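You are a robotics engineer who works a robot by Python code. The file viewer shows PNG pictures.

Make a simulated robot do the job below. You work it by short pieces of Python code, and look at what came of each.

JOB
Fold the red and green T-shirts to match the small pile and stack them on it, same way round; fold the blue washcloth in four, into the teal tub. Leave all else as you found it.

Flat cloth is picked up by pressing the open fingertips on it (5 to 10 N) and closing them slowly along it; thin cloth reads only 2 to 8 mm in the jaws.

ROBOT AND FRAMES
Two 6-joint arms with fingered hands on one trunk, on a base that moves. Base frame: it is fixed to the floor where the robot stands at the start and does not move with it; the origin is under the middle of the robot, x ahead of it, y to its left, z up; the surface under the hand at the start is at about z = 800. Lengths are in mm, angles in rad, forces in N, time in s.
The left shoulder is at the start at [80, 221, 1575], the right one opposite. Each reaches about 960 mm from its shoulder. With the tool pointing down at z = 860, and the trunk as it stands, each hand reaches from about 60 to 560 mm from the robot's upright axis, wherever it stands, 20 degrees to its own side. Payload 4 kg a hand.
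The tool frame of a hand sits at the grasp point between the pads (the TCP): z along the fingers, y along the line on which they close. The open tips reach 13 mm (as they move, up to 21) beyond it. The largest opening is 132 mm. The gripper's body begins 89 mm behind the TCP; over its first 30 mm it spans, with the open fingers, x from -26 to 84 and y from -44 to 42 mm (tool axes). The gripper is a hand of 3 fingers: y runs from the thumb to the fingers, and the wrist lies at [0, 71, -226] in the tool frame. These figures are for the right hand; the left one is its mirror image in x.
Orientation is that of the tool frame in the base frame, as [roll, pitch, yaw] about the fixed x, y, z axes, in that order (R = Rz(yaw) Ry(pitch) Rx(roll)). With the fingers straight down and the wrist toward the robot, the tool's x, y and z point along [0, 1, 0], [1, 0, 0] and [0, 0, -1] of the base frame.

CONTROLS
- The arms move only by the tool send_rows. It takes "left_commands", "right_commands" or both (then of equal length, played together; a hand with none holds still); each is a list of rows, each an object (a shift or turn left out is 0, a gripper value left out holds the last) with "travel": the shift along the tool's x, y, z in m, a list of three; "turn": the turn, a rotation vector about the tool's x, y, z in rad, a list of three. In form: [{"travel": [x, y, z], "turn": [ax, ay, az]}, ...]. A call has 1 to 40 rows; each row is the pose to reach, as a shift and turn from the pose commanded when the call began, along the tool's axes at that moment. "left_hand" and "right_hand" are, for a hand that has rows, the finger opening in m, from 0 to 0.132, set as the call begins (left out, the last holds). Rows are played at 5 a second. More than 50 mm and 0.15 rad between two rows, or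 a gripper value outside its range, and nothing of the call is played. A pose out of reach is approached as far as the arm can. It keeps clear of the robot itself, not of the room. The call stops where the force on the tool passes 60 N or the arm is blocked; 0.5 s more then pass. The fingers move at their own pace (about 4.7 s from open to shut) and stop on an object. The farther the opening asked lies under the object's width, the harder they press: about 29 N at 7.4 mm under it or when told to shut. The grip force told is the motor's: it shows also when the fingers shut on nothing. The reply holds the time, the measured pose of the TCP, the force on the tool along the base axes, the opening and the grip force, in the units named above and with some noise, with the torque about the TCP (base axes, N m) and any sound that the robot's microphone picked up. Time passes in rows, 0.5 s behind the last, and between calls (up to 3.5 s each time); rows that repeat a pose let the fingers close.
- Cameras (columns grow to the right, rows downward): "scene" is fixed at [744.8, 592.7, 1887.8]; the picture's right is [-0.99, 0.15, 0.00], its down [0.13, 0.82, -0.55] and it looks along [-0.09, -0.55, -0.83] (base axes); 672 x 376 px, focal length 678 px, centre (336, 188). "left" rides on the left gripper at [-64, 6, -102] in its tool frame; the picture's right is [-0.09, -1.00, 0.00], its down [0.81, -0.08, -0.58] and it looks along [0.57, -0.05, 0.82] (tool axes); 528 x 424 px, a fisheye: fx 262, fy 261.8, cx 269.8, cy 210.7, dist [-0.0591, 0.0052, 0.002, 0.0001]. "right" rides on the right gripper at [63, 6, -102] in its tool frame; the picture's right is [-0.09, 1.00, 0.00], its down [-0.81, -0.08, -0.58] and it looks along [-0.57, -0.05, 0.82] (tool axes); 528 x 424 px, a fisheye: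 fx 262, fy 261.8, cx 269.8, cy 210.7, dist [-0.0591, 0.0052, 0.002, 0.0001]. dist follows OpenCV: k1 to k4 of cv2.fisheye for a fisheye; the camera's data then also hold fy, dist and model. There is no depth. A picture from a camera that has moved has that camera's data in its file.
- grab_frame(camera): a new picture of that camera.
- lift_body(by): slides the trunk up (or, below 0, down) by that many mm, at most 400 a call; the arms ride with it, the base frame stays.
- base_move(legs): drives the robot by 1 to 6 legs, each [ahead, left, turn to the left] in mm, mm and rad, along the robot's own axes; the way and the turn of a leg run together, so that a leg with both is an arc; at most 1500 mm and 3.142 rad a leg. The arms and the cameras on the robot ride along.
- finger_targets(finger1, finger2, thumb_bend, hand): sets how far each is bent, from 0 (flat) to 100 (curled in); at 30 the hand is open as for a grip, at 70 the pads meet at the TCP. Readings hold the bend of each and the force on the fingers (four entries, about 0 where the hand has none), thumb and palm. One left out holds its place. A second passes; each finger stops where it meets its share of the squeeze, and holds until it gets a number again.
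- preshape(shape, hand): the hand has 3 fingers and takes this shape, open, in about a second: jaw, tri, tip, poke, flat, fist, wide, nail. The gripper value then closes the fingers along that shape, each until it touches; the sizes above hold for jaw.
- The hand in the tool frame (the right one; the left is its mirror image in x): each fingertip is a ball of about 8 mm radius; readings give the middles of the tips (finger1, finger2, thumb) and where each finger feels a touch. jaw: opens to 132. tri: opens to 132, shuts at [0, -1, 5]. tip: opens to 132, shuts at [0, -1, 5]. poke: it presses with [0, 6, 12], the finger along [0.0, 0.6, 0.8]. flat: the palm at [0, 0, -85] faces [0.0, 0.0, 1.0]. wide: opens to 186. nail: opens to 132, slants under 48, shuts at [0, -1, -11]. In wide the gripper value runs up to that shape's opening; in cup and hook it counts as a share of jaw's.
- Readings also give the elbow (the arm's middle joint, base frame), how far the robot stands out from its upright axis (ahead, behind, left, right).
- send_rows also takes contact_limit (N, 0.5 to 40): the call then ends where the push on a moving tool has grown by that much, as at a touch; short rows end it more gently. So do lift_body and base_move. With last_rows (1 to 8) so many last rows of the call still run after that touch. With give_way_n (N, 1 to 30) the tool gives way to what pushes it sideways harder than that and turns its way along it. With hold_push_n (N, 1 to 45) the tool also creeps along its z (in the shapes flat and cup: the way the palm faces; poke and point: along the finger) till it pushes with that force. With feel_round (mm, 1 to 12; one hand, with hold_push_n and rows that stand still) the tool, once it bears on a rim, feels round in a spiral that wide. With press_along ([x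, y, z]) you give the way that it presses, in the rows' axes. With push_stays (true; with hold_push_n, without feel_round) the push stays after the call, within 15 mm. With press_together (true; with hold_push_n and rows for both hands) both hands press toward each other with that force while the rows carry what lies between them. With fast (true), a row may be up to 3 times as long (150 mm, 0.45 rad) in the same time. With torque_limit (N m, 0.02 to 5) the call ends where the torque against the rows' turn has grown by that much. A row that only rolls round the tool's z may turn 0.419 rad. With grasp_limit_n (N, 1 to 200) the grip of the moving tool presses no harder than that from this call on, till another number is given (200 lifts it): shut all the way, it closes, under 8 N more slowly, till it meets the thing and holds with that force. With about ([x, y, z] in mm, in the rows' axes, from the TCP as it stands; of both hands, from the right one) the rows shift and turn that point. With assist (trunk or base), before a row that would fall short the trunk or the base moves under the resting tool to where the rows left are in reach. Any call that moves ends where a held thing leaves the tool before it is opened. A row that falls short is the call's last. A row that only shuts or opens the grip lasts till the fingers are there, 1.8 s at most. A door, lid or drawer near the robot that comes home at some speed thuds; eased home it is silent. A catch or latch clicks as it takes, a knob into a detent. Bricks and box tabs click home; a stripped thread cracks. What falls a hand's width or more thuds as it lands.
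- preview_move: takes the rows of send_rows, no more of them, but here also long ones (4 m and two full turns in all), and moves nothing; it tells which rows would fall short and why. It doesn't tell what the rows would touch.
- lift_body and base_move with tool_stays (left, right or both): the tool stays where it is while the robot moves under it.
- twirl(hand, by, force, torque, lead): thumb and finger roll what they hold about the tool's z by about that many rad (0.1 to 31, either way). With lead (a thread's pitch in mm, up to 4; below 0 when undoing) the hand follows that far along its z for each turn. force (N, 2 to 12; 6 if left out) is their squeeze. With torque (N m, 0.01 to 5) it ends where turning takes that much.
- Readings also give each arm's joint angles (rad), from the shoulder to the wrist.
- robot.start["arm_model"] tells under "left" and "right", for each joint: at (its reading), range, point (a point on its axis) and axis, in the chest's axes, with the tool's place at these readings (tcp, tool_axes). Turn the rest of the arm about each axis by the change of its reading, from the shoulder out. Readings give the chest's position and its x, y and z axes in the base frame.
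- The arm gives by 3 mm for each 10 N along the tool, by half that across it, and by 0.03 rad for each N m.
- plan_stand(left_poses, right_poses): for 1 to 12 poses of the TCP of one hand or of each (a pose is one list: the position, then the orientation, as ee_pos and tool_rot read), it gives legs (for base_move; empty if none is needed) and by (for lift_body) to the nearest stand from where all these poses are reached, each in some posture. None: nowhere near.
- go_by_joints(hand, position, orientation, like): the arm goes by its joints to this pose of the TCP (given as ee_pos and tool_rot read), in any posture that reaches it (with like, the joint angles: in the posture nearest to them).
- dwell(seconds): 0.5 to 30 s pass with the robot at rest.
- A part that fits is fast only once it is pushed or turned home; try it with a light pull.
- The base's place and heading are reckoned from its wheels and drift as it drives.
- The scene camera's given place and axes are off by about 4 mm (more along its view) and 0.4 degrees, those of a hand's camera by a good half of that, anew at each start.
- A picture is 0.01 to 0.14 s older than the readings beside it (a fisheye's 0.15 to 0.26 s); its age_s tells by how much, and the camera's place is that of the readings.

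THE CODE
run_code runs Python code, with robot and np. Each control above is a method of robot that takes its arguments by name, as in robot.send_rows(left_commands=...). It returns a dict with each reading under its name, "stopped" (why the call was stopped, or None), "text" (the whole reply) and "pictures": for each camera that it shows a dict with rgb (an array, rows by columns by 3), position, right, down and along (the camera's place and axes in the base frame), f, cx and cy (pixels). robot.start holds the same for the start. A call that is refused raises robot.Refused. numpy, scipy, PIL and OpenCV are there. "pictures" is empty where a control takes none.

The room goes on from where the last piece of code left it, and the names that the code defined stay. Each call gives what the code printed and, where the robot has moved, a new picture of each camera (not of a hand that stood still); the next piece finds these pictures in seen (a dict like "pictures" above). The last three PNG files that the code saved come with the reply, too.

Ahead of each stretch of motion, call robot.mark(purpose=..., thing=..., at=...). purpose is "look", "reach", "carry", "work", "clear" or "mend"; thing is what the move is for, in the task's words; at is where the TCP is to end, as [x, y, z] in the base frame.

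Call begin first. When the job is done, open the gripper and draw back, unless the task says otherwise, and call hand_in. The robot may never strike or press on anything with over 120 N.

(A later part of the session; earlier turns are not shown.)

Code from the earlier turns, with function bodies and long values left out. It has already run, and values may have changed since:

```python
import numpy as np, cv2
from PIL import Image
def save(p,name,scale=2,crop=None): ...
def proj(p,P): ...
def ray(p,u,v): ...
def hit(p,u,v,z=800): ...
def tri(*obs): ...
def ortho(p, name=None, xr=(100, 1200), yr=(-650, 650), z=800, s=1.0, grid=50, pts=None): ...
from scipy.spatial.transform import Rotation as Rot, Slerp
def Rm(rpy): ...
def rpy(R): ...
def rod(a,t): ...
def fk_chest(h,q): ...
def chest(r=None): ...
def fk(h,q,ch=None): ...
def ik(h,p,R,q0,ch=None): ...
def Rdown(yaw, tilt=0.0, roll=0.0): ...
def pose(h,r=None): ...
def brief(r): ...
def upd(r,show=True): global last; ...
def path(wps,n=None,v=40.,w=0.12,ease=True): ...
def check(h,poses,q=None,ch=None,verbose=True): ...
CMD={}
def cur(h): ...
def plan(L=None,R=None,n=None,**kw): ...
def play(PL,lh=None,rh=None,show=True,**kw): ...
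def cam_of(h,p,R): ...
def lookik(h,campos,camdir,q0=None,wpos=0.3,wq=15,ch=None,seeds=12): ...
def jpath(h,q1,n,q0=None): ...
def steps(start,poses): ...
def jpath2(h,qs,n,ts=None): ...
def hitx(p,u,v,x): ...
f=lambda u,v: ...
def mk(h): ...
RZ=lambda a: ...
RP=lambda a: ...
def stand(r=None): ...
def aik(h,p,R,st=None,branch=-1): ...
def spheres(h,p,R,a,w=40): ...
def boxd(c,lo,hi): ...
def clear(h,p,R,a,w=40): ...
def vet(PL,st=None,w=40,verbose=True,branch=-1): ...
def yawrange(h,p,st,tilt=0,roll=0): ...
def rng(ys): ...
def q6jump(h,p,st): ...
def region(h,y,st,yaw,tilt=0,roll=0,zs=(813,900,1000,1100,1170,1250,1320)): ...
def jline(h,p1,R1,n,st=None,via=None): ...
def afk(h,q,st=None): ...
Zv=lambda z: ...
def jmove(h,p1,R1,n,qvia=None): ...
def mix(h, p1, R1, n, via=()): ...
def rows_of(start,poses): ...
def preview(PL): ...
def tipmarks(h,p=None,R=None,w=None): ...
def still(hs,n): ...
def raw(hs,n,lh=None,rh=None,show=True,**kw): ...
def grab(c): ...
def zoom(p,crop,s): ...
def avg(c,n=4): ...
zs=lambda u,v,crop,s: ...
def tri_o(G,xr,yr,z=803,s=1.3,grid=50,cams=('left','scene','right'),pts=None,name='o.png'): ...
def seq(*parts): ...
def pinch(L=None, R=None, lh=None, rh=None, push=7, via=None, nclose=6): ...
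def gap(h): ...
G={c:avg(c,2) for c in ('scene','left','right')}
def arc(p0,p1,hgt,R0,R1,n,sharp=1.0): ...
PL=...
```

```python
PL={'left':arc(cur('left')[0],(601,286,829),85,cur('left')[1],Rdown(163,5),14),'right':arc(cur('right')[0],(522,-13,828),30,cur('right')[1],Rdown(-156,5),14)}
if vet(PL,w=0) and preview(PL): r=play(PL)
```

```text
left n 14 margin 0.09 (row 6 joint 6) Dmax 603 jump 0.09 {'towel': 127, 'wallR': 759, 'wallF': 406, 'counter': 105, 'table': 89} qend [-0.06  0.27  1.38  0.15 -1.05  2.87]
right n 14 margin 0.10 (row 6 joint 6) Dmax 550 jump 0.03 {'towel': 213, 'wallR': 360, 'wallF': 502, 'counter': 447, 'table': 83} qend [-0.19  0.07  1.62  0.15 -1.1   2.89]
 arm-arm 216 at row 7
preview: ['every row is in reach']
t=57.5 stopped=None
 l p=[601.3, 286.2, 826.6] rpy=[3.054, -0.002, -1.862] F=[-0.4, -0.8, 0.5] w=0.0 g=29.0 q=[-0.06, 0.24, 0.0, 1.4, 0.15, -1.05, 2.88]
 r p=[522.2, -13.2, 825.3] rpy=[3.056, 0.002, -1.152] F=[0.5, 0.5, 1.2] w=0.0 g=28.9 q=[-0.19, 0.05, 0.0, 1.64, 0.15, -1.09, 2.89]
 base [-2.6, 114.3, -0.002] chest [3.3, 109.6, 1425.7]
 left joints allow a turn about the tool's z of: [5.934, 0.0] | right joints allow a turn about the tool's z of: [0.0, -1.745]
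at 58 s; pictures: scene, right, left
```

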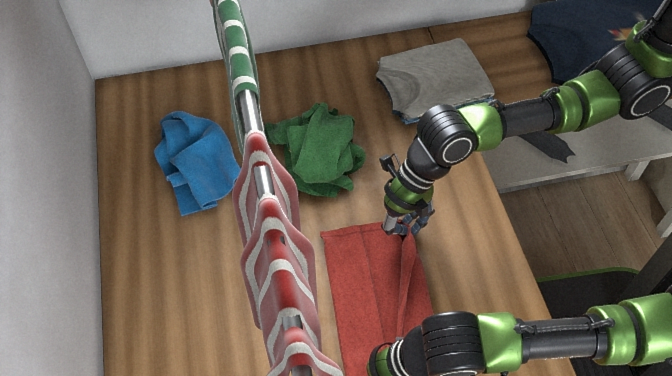

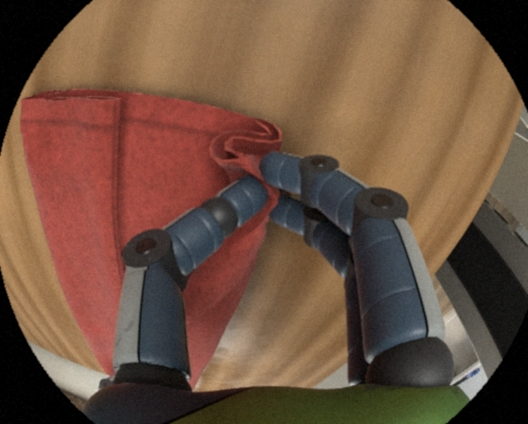

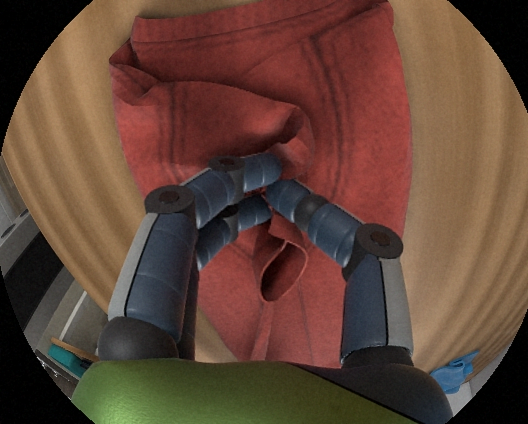

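```python
G={c:avg(c,2) for c in ('scene','left','right')}
tri_o(G,(420,760),(-80,440),s=1.2,z=808,grid=20)
Image.fromarray(np.hstack([zoom(G['scene'],(300,196,460,376),4),zoom(G['right'],(160,80,350,260),4)])).save('z.png')
```

```text
at 58 s; pictures: o.png, z.png
```

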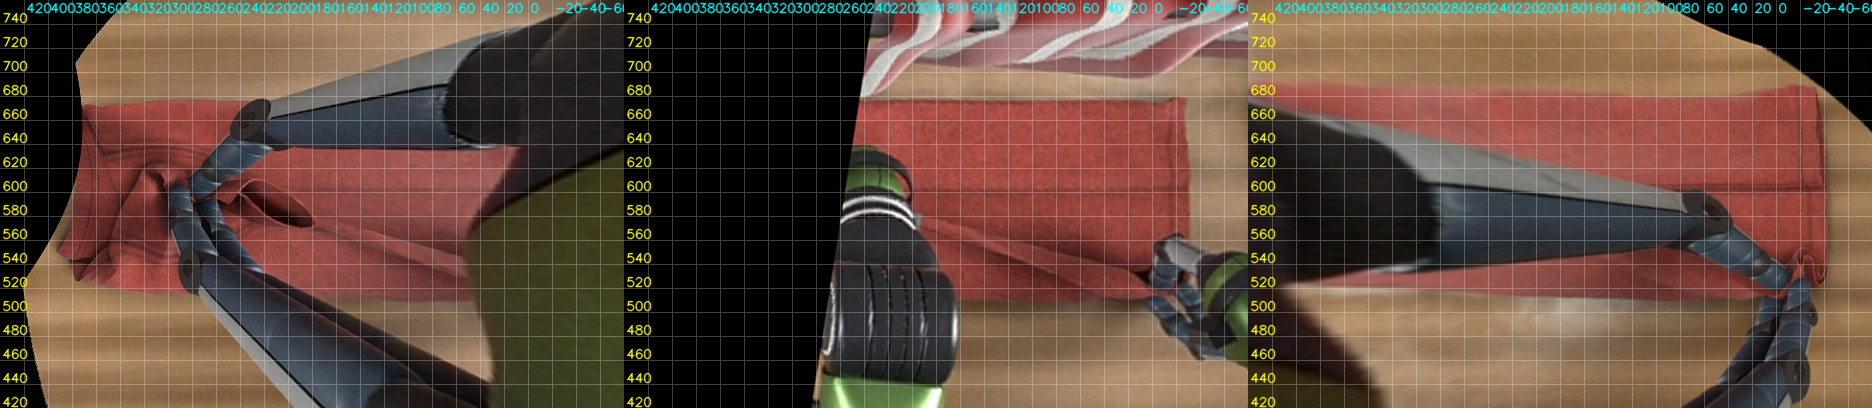

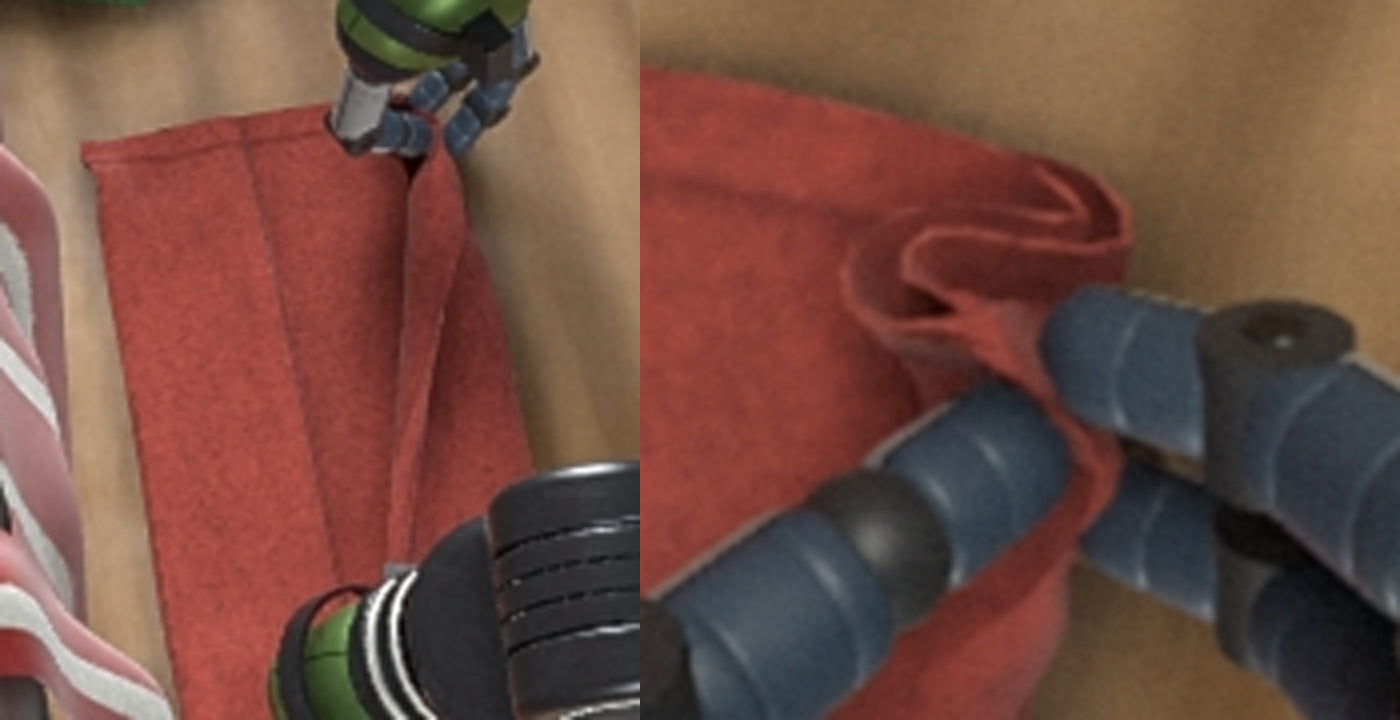

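```python
PL=plan(L=[((579,286,829),Rdown(163,5))],R=[((508,-13,828),Rdown(-156,5))],n=3)
r=play(PL,show=False)
robot.mark(purpose='clear',thing='red T-shirt',at=[620,286,890])
r=play(still(('left','right'),4),lh=34,rh=34,show=False)
PL=plan(L=[((610,286,834),Rdown(163,3)),((630,280,890),Rdown(160))],R=[((548,-13,832),Rdown(-156,3)),((565,-25,890),Rdown(-150))],n=8)
if vet(PL,w=34): r=play(PL)
G={c:avg(c,2) for c in ('scene','left','right')}
tri_o(G,(420,760),(-80,440),s=1.2,z=808,grid=50)
```

```text
left n 8 margin 0.13 (row 0 joint 6) Dmax 599 jump 0.04 {'towel': 101, 'wallR': 755, 'wallF': 374, 'counter': 118, 'table': 89} qend [-0.05  0.29  1.5   0.21 -1.12  2.82]
right n 8 margin 0.11 (row 0 joint 6) Dmax 559 jump 0.04 {'towel': 173, 'wallR': 363, 'wallF': 457, 'counter': 447, 'table': 88} qend [-0.12  0.14  1.7   0.27 -1.2   2.72]
 arm-arm 218 at row 0
t=63.5 stopped=None
 l p=[630.5, 281.0, 886.0] rpy=[3.135, 0.004, -1.913] F=[-0.1, 0.0, -1.2] w=33.9 g=0.1 q=[-0.06, 0.28, 0.0, 1.51, 0.2, -1.12, 2.83]
 r p=[565.7, -25.8, 886.9] rpy=[-3.142, 0.007, -1.049] F=[0.6, 0.6, 0.3] w=33.9 g=0.1 q=[-0.12, 0.13, 0.0, 1.71, 0.28, -1.2, 2.72]
 base [-2.5, 114.3, -0.002] chest [3.7, 109.6, 1425.7]
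 left joints allow a turn about the tool's z of: [1.92, 0.0] | right joints allow a turn about the tool's z of: [0.175, -1.571]
at 64 s; pictures: scene, right, left, o.png
```

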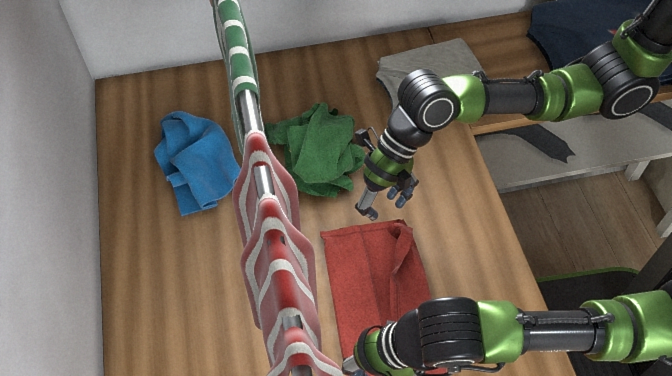

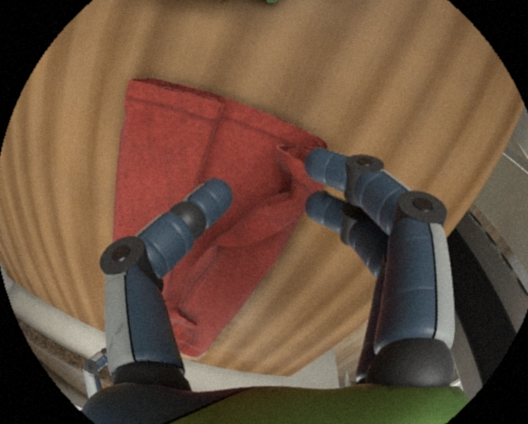

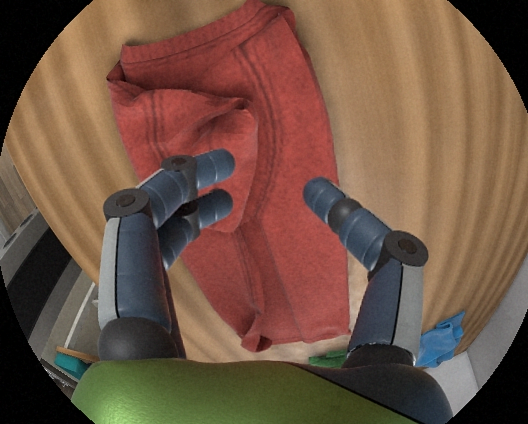

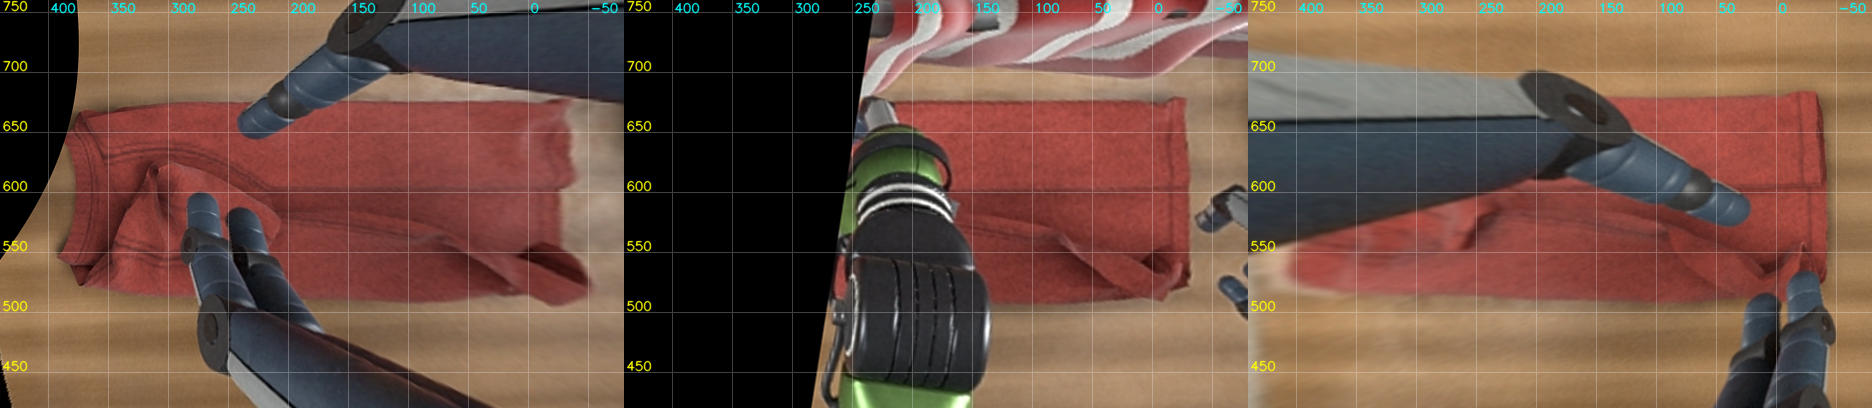

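```python
G={c:avg(c,4) for c in ('scene','left','right')}
Image.fromarray(np.hstack([zoom(G['scene'],(310,205,450,325),6),zoom(G['right'],(200,110,350,254),5)])).save('z.png')
Image.fromarray(zoom(G['left'],(90,0,370,360),3.5)).save('z2.png')
```

```text
at 64 s; pictures: z.png, z2.png
```

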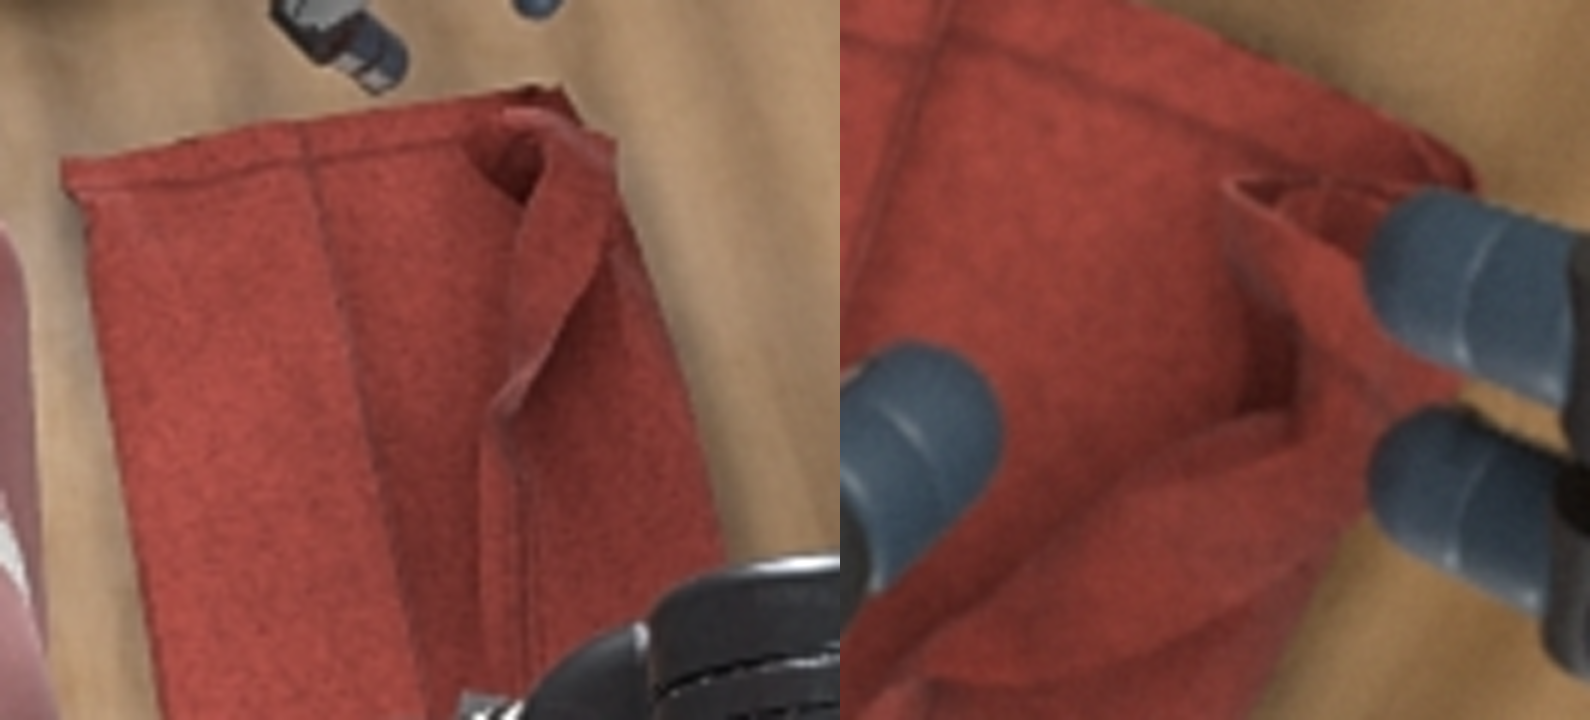

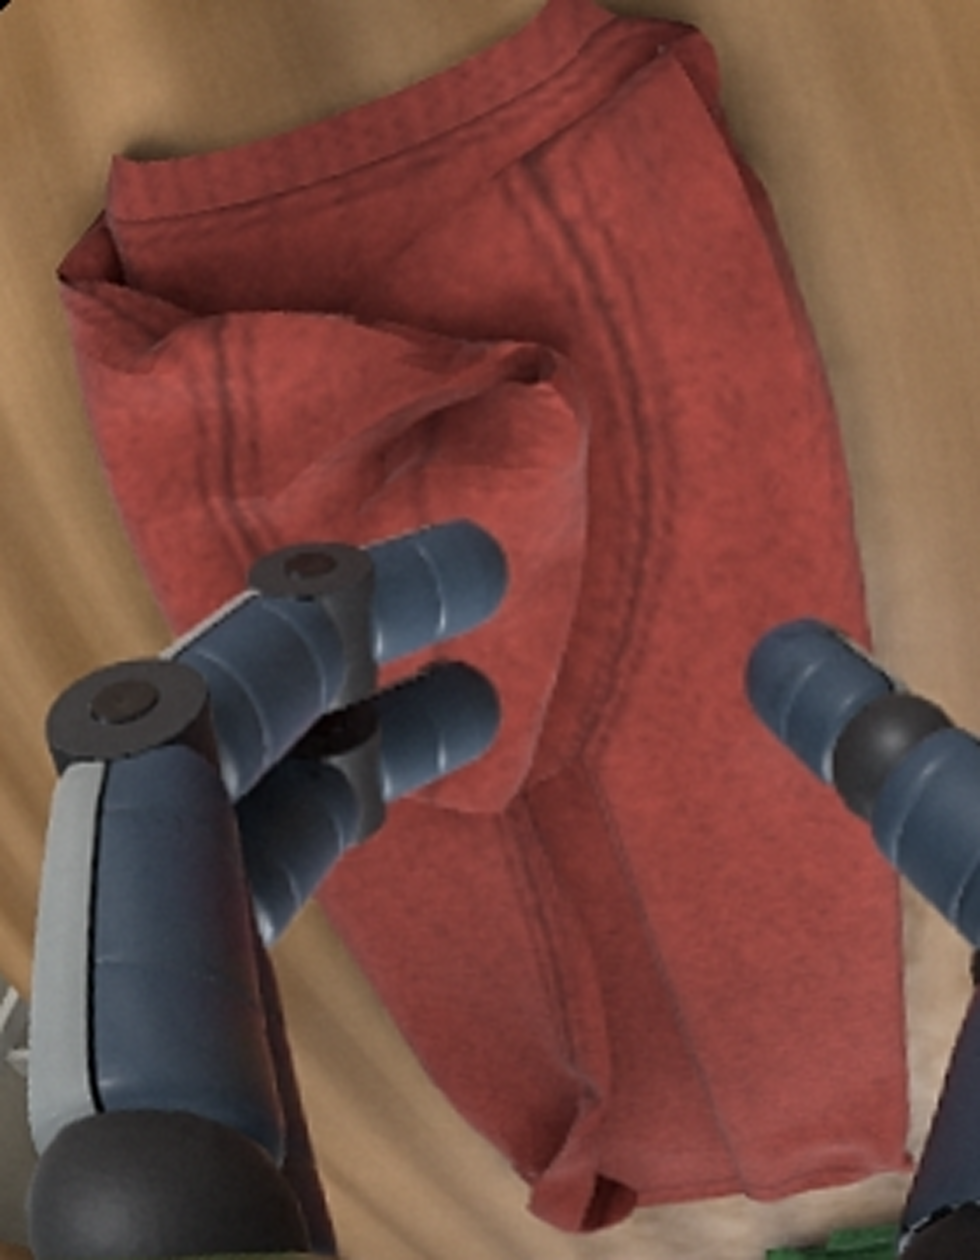

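```python
_grab0=grab
def grab(c):
    p=dict(_grab0(c))
    if c=='scene': p['position']=p['position']+np.array([3,-8,0.])
    return p
G['scene']=dict(G['scene']); G['scene']['position']=G['scene']['position']+np.array([3,-8,0.])
sc=lambda u,v:(G['scene'],*zs(u,v,(310,205),6)); rc=lambda u,v:(G['right'],*zs(u-840,v,(200,110),5)); lc=lambda u,v:(G['left'],*zs(u,v,(90,0),3.5))
def T(*o):
    X,e=tri(*o); print(X.round(),np.round(e,1)); return X
T(sc(612,140),lc(530,1210)); T(sc(465,145),rc(1225,182)); T(lc(635,1190),rc(1225,182)); T(sc(505,410),lc(595,1095),rc(905,680)); T(sc(63,160),lc(912,1162),(G['right'],130,79.5)); T(sc(560,87),rc(1478,180))
T(lc(575,1232),sc(545,112))
a=ortho(G['right'],xr=(470,640),yr=(-70,130),z=818,s=4,grid=20); b=ortho(G['scene'],xr=(470,640),yr=(-70,130),z=818,s=4,grid=20)
Image.fromarray(np.hstack([a,b])).save('o.png')
```

```text
[512. -13. 813.] [2.5 2.5]
[558. -22. 808.] [0.1 0.1]
[556. -20. 802.] [0.9 0.9]
[569.  79. 819.] [5.9 5.2 4.5]
[680. -34. 807.] [2.  3.7 3. ]
[524. -39. 807.] [0.4 0.4]
[531. -21. 822.] [3.1 3.1]
at 64 s; pictures: o.png
```

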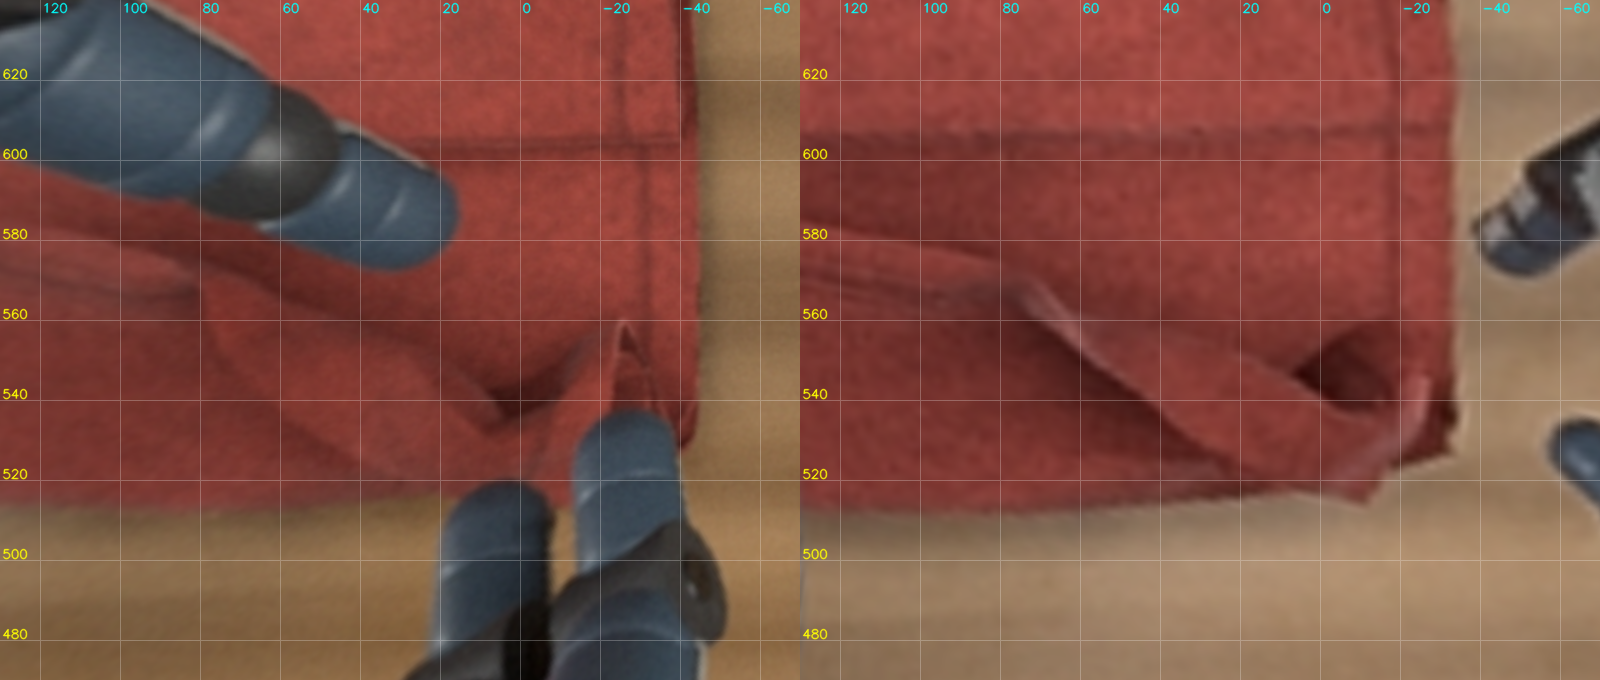

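```python
Rs=Rdown(-146,-30); fo=Rs@np.array([0,25,5.])
robot.mark(purpose='mend',thing='red T-shirt, curled hem corner',at=(np.array([605,5,819])-fo).round().tolist())
PL1=plan(R=[(np.array([500,25,865])-fo,Rdown(-146,-22)),(np.array([498,38,822])-fo,Rs)],L=[((655,262,905),Rdown(150))],v=25,w=0.1)
ok=vet(PL1,w=34)
if ok and preview(PL1):
    r=play(PL1,show=False)
    PL=plan(R=[(np.array([555,22,821])-fo,Rs),(np.array([600,5,820])-fo,Rs),(np.array([610,-10,860])-fo,Rdown(-140,-20)),((560,-45,890),Rdown(-120))],v=18,w=0.1)
    if vet(PL,w=34): r=play(PL)
G={c:avg(c,3) for c in ('scene','left','right')}
Image.fromarray(np.hstack([zoom(G['scene'],(310,200,450,376),4)[:700],zoom(G['left'],(100,0,380,234),3)[:700]])).save('z.png')
```

```text
left n 8 margin 0.19 (row 0 joint 6) Dmax 595 jump 0.03 {'towel': 68, 'wallR': 736, 'wallF': 350, 'counter': 147, 'table': 151} qend [-0.06  0.38  1.42  0.31 -1.17  2.65]
right n 8 margin 0.28 (row 0 joint 6) Dmax 521 jump 0.15 {'towel': 187, 'wallR': 355, 'wallF': 467, 'counter': 407, 'table': 85} qend [-0.21 -0.21  1.74  0.85 -0.48  2.21]
 arm-arm 202 at row 4
preview: ['every row is in reach']
right n 17 margin 0.56 (row 16 joint 5) Dmax 584 jump 0.12 {'towel': 146, 'wallR': 353, 'wallF': 413, 'counter': 409, 'table': 84} qend [-0.01  0.19  1.64  0.59 -1.45  2.15]
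 arm-arm 201 at row 9
t=70.1 stopped=None
 l p=[655.1, 262.5, 901.3] rpy=[-3.14, 0.007, -2.091] F=[-0.3, 1.3, -1.3] w=33.9 g=0.1 q=[-0.07, 0.36, 0.0, 1.43, 0.31, -1.16, 2.66]
 r p=[560.7, -45.5, 887.0] rpy=[-3.136, 0.002, -0.529] F=[0.8, 0.8, 0.8] w=33.9 g=0.2 q=[-0.01, 0.17, 0.0, 1.66, 0.6, -1.44, 2.15]
 base [-2.5, 114.3, -0.002] chest [3.8, 109.3, 1425.7]
 right joints allow a turn about the tool's z of: [0.698, -0.873]
at 70 s; pictures: scene, right, left, z.png
```

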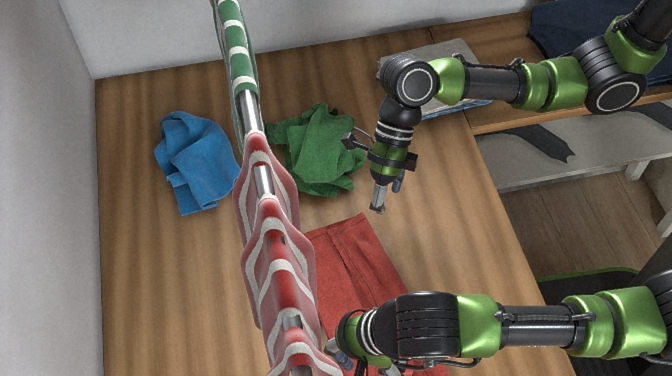

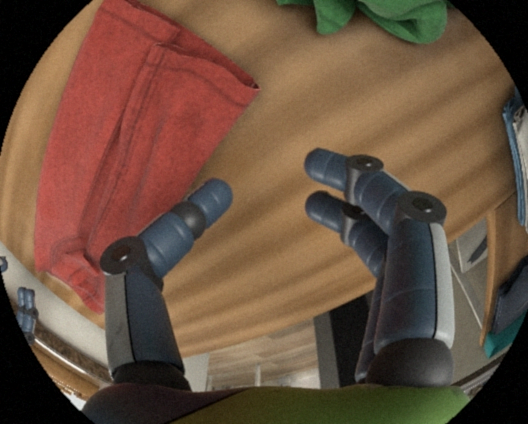

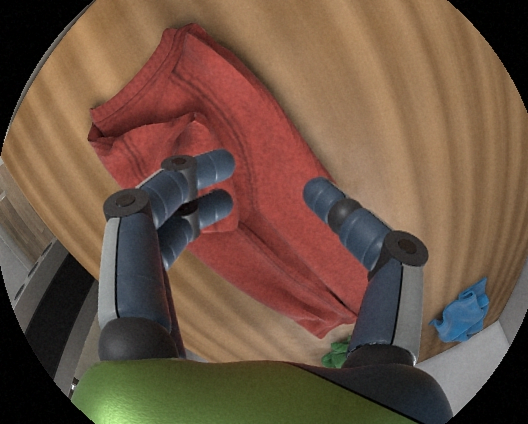

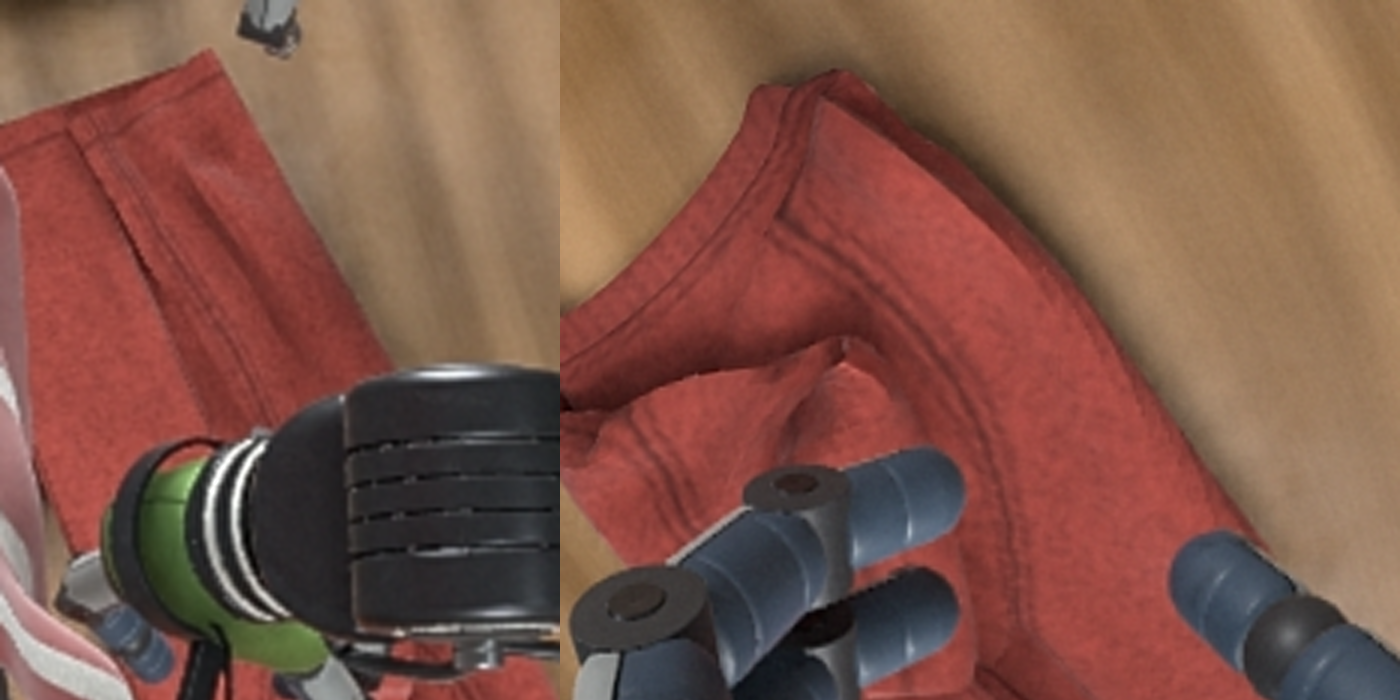

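```python
tri_o(G,(440,820),(-100,440),s=1.17,z=808,grid=50)
```

```text
at 70 s; pictures: o.png
```

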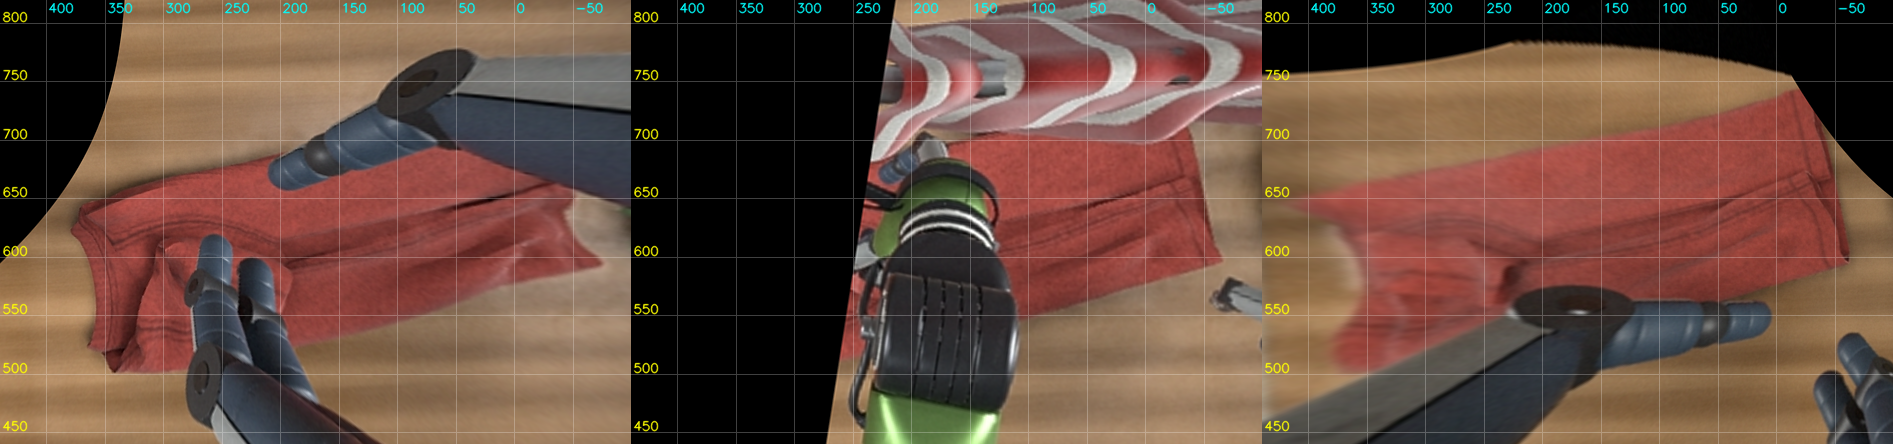

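```python
Image.fromarray(np.hstack([ortho(G['right'],xr=(560,780),yr=(-100,80),z=806,s=4,grid=20),ortho(G['left'],xr=(470,690),yr=(240,420),z=806,s=4,grid=20)])).save('o.png')
p0=np.array([666,-26,816.]); p1=np.array([577,345,832.])
for st in ((3,110,1425,0),(3,110,1330,0),(73,110,1425,0),(103,110,1425,0),(73,110,1380,0)):
    print(st)
    A=[(p0,Rdown(105))]+arc(p0,p1,120,Rdown(105),Rdown(101,-28),14)
    Q=[aik('left',p,R,st) for p,R in A]; print('  ',[(round(a['mg'],2),a['j']) for a in Q[::2]], [round(clear('left',p,R,a,0)[0]['towel']) for (p,R),a in zip(A,Q)][::2],round(clear('left',*A[-1],Q[-1],0)[0]['counter']))
```

```text
(3, 110, 1425, 0)
   [(np.float64(-0.29), 3), (np.float64(0.41), 3), (np.float64(0.77), 5), (np.float64(0.6), 5), (np.float64(0.47), 5), (np.float64(0.37), 5), (np.float64(0.31), 5), (np.float64(0.33), 5)] [82, 48, 42, 55, 75, 100, 133, 170] 33
(3, 110, 1330, 0)
   [(np.float64(0.48), 3), (np.float64(0.75), 5), (np.float64(0.57), 5), (np.float64(0.43), 5), (np.float64(0.33), 5), (np.float64(0.25), 5), (np.float64(0.21), 5), (np.float64(0.22), 5)] [82, 48, 42, 55, 75, 100, 133, 170] 33
(73, 110, 1425, 0)
   [(np.float64(0.57), 3), (np.float64(0.8), 6), (np.float64(0.7), 5), (np.float64(0.55), 5), (np.float64(0.43), 5), (np.float64(0.31), 5), (np.float64(0.24), 5), (np.float64(0.25), 5)] [82, 48, 42, 55, 75, 100, 133, 170] 33
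(103, 110, 1425, 0)
   [(np.float64(0.75), 3), (np.float64(0.74), 6), (np.float64(0.68), 5), (np.float64(0.54), 5), (np.float64(0.42), 5), (np.float64(0.29), 5), (np.float64(0.21), 5), (np.float64(0.22), 5)] [82, 48, 42, 55, 75, 100, 133, 170] 33
(73, 110, 1380, 0)
   [(np.float64(0.77), 3), (np.float64(0.72), 6), (np.float64(0.6), 5), (np.float64(0.47), 5), (np.float64(0.36), 5), (np.float64(0.25), 5), (np.float64(0.19), 5), (np.float64(0.2), 5)] [82, 48, 42, 55, 75, 100, 133, 170] 33
at 70 s; pictures: o.png
```

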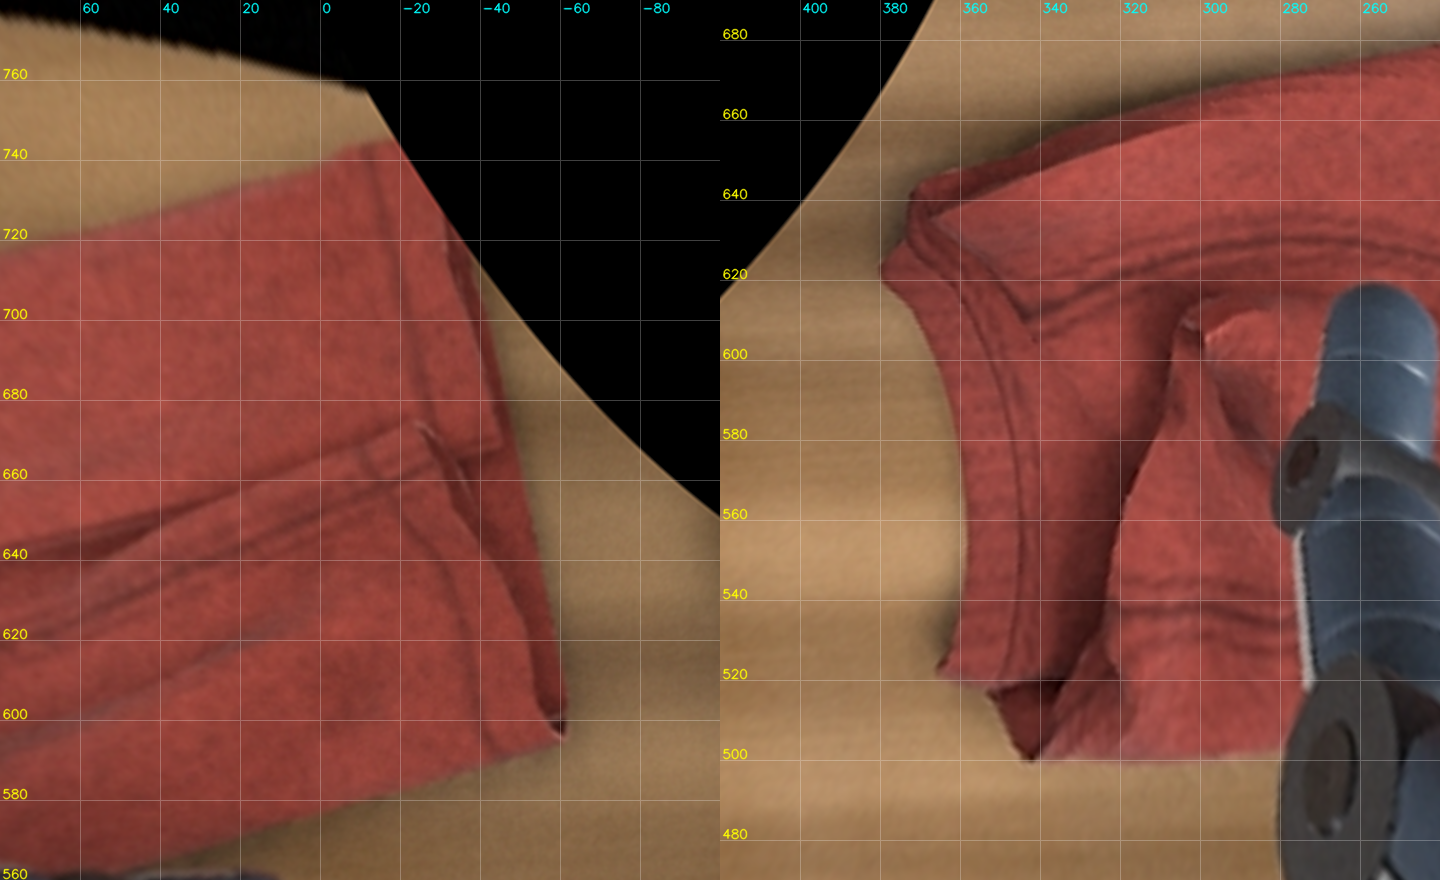

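```python
robot.mark(purpose='reach',thing='red T-shirt, middle of the hem',at=[665,-30,816])
PL=plan(L=[((662,-30,960),Rdown(105))],R=[((500,-130,1010),Rdown(-135,-10))],v=40)
if vet(PL,w=34) and preview(PL):
    r=play(PL,lh=30,show=False)
    r=upd(robot.lift_body(by=-90)); CMD.clear()
G={c:avg(c,2) for c in ('scene','left','right')}
ortho(G['left'],'o.png',xr=(560,780),yr=(-100,80),z=806,s=4,grid=20,pts=tipmarks('left'))
```

```text
left n 10 margin 0.37 (row 0 joint 6) Dmax 680 jump 0.10 {'towel': 25, 'wallR': 429, 'wallF': 329, 'counter': 165, 'table': 168} qend [-0.47  0.78  0.89  0.53 -1.21  2.24]
right n 10 margin 0.37 (row 9 joint 5) Dmax 536 jump 0.06 {'towel': 159, 'wallR': 258, 'wallF': 448, 'counter': 482, 'table': 153} qend [ 0.27  0.05  2.14  0.73 -1.63  2.35]
 arm-arm 106 at row 9
preview: ['every row is in reach']
t=74.5 stopped=None
 l p=[663.2, -30.1, 865.6] rpy=[3.138, 0.003, -2.875] F=[0.5, 0.8, -0.2] w=29.0 g=0.1 q=[-0.48, 0.77, 0.0, 0.91, 0.52, -1.21, 2.25]
 r p=[500.5, -131.1, 917.1] rpy=[-2.963, 0.007, -0.788] F=[0.8, 0.2, 1.3] w=33.9 g=0.0 q=[0.28, 0.04, 0.0, 2.14, 0.74, -1.63, 2.35]
 base [-2.5, 114.3, -0.002] chest [3.3, 108.2, 1335.3]
at 75 s; pictures: scene, right, left, o.png
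```

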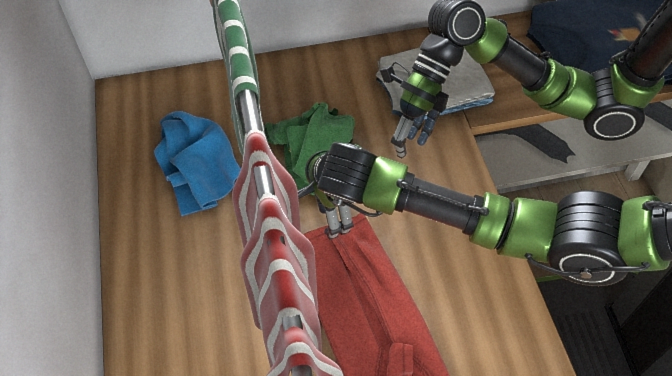

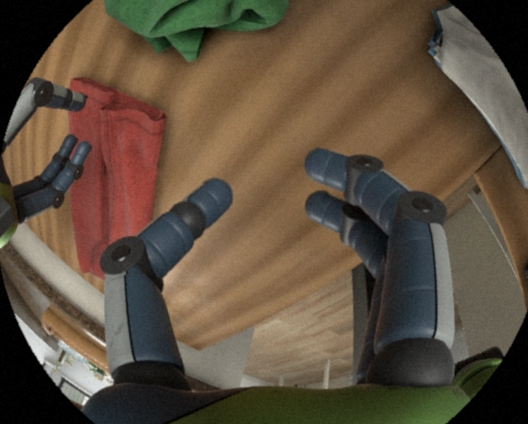

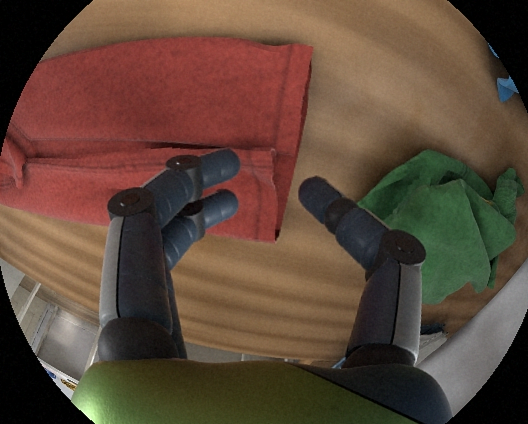

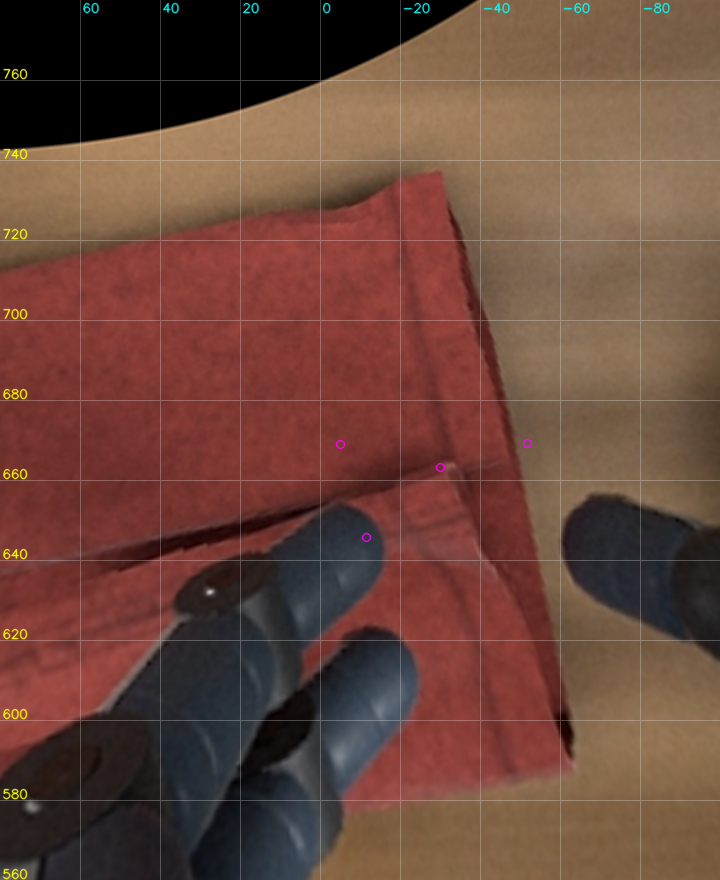

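```python
r=pinch(L=((663,-31,820),Rdown(104,6)))
G={c:avg(c,2) for c in ('left','right')}
Image.fromarray(np.hstack([zoom(G['left'],(150,20,400,300),3),zoom(G['right'],(30,40,240,250),4)])).save('z.png')
```

```text
press [([662.9, -30.9, 816.8], 7.0)]
left shut [663.6, -29.2, 815.8] F [-1.7, 1.5, 6.8] w 2.3 g 28.6 gap 11.3
at 81 s; pictures: scene, left, z.png
```

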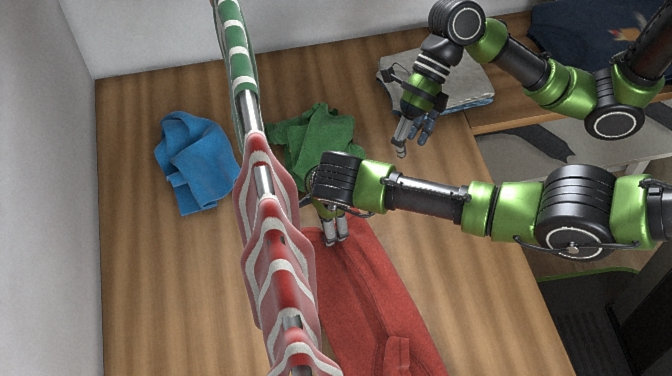

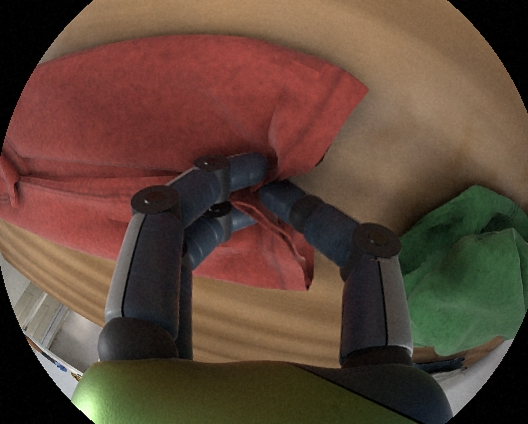

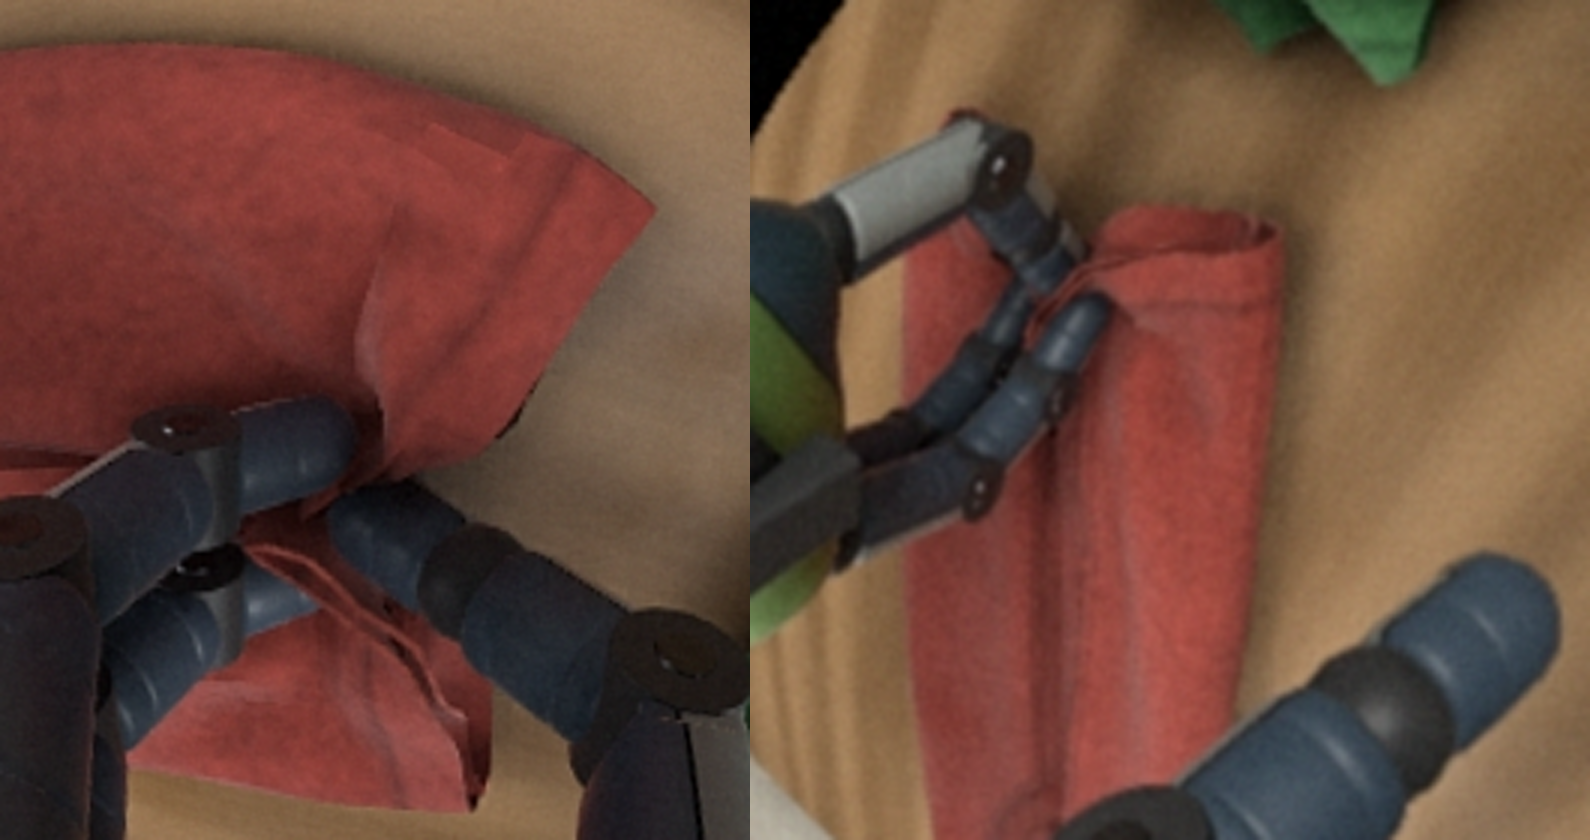

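```python
robot.mark(purpose='work',thing='red T-shirt, fold in half',at=[580,330,835])
PL=plan(L=[((658,-8,865),Rdown(104,2)),((640,65,930),Rdown(103,-6)),((615,175,955),Rdown(103,-16))],v=25)
if vet(PL,w=0) and preview(PL): r=play(PL)
G={c:avg(c,2) for c in ('scene','left','right')}
Image.fromarray(np.hstack([zoom(G['scene'],(290,166,480,376),4),zoom(G['right'],(10,90,220,300),4)])).save('z.png')
```

```text
left n 14 margin 0.35 (row 13 joint 5) Dmax 708 jump 0.17 {'towel': 40, 'wallR': 438, 'wallF': 326, 'counter': 106, 'table': 85} qend [-0.05  0.44  1.66  0.93 -1.65  2.16]
 arm-arm 102 at row 0
preview: ['every row is in reach']
t=84.7 stopped=None
 l p=[614.1, 174.3, 951.0] rpy=[-2.859, 0.0, -2.913] F=[-0.4, -0.2, -0.6] w=1.7 g=28.8 q=[-0.06, 0.42, 0.0, 1.68, 0.93, -1.65, 2.16]
 r p=[500.8, -130.6, 916.7] rpy=[-2.965, 0.007, -0.788] F=[1.7, -0.2, 0.7] w=33.9 g=0.1 q=[0.28, 0.04, 0.0, 2.14, 0.74, -1.63, 2.35]
 base [-2.6, 114.3, -0.002] chest [3.3, 109.0, 1335.3]
 left joints allow a turn about the tool's z of: [0.524, -0.873]
at 85 s; pictures: scene, left, z.png
```

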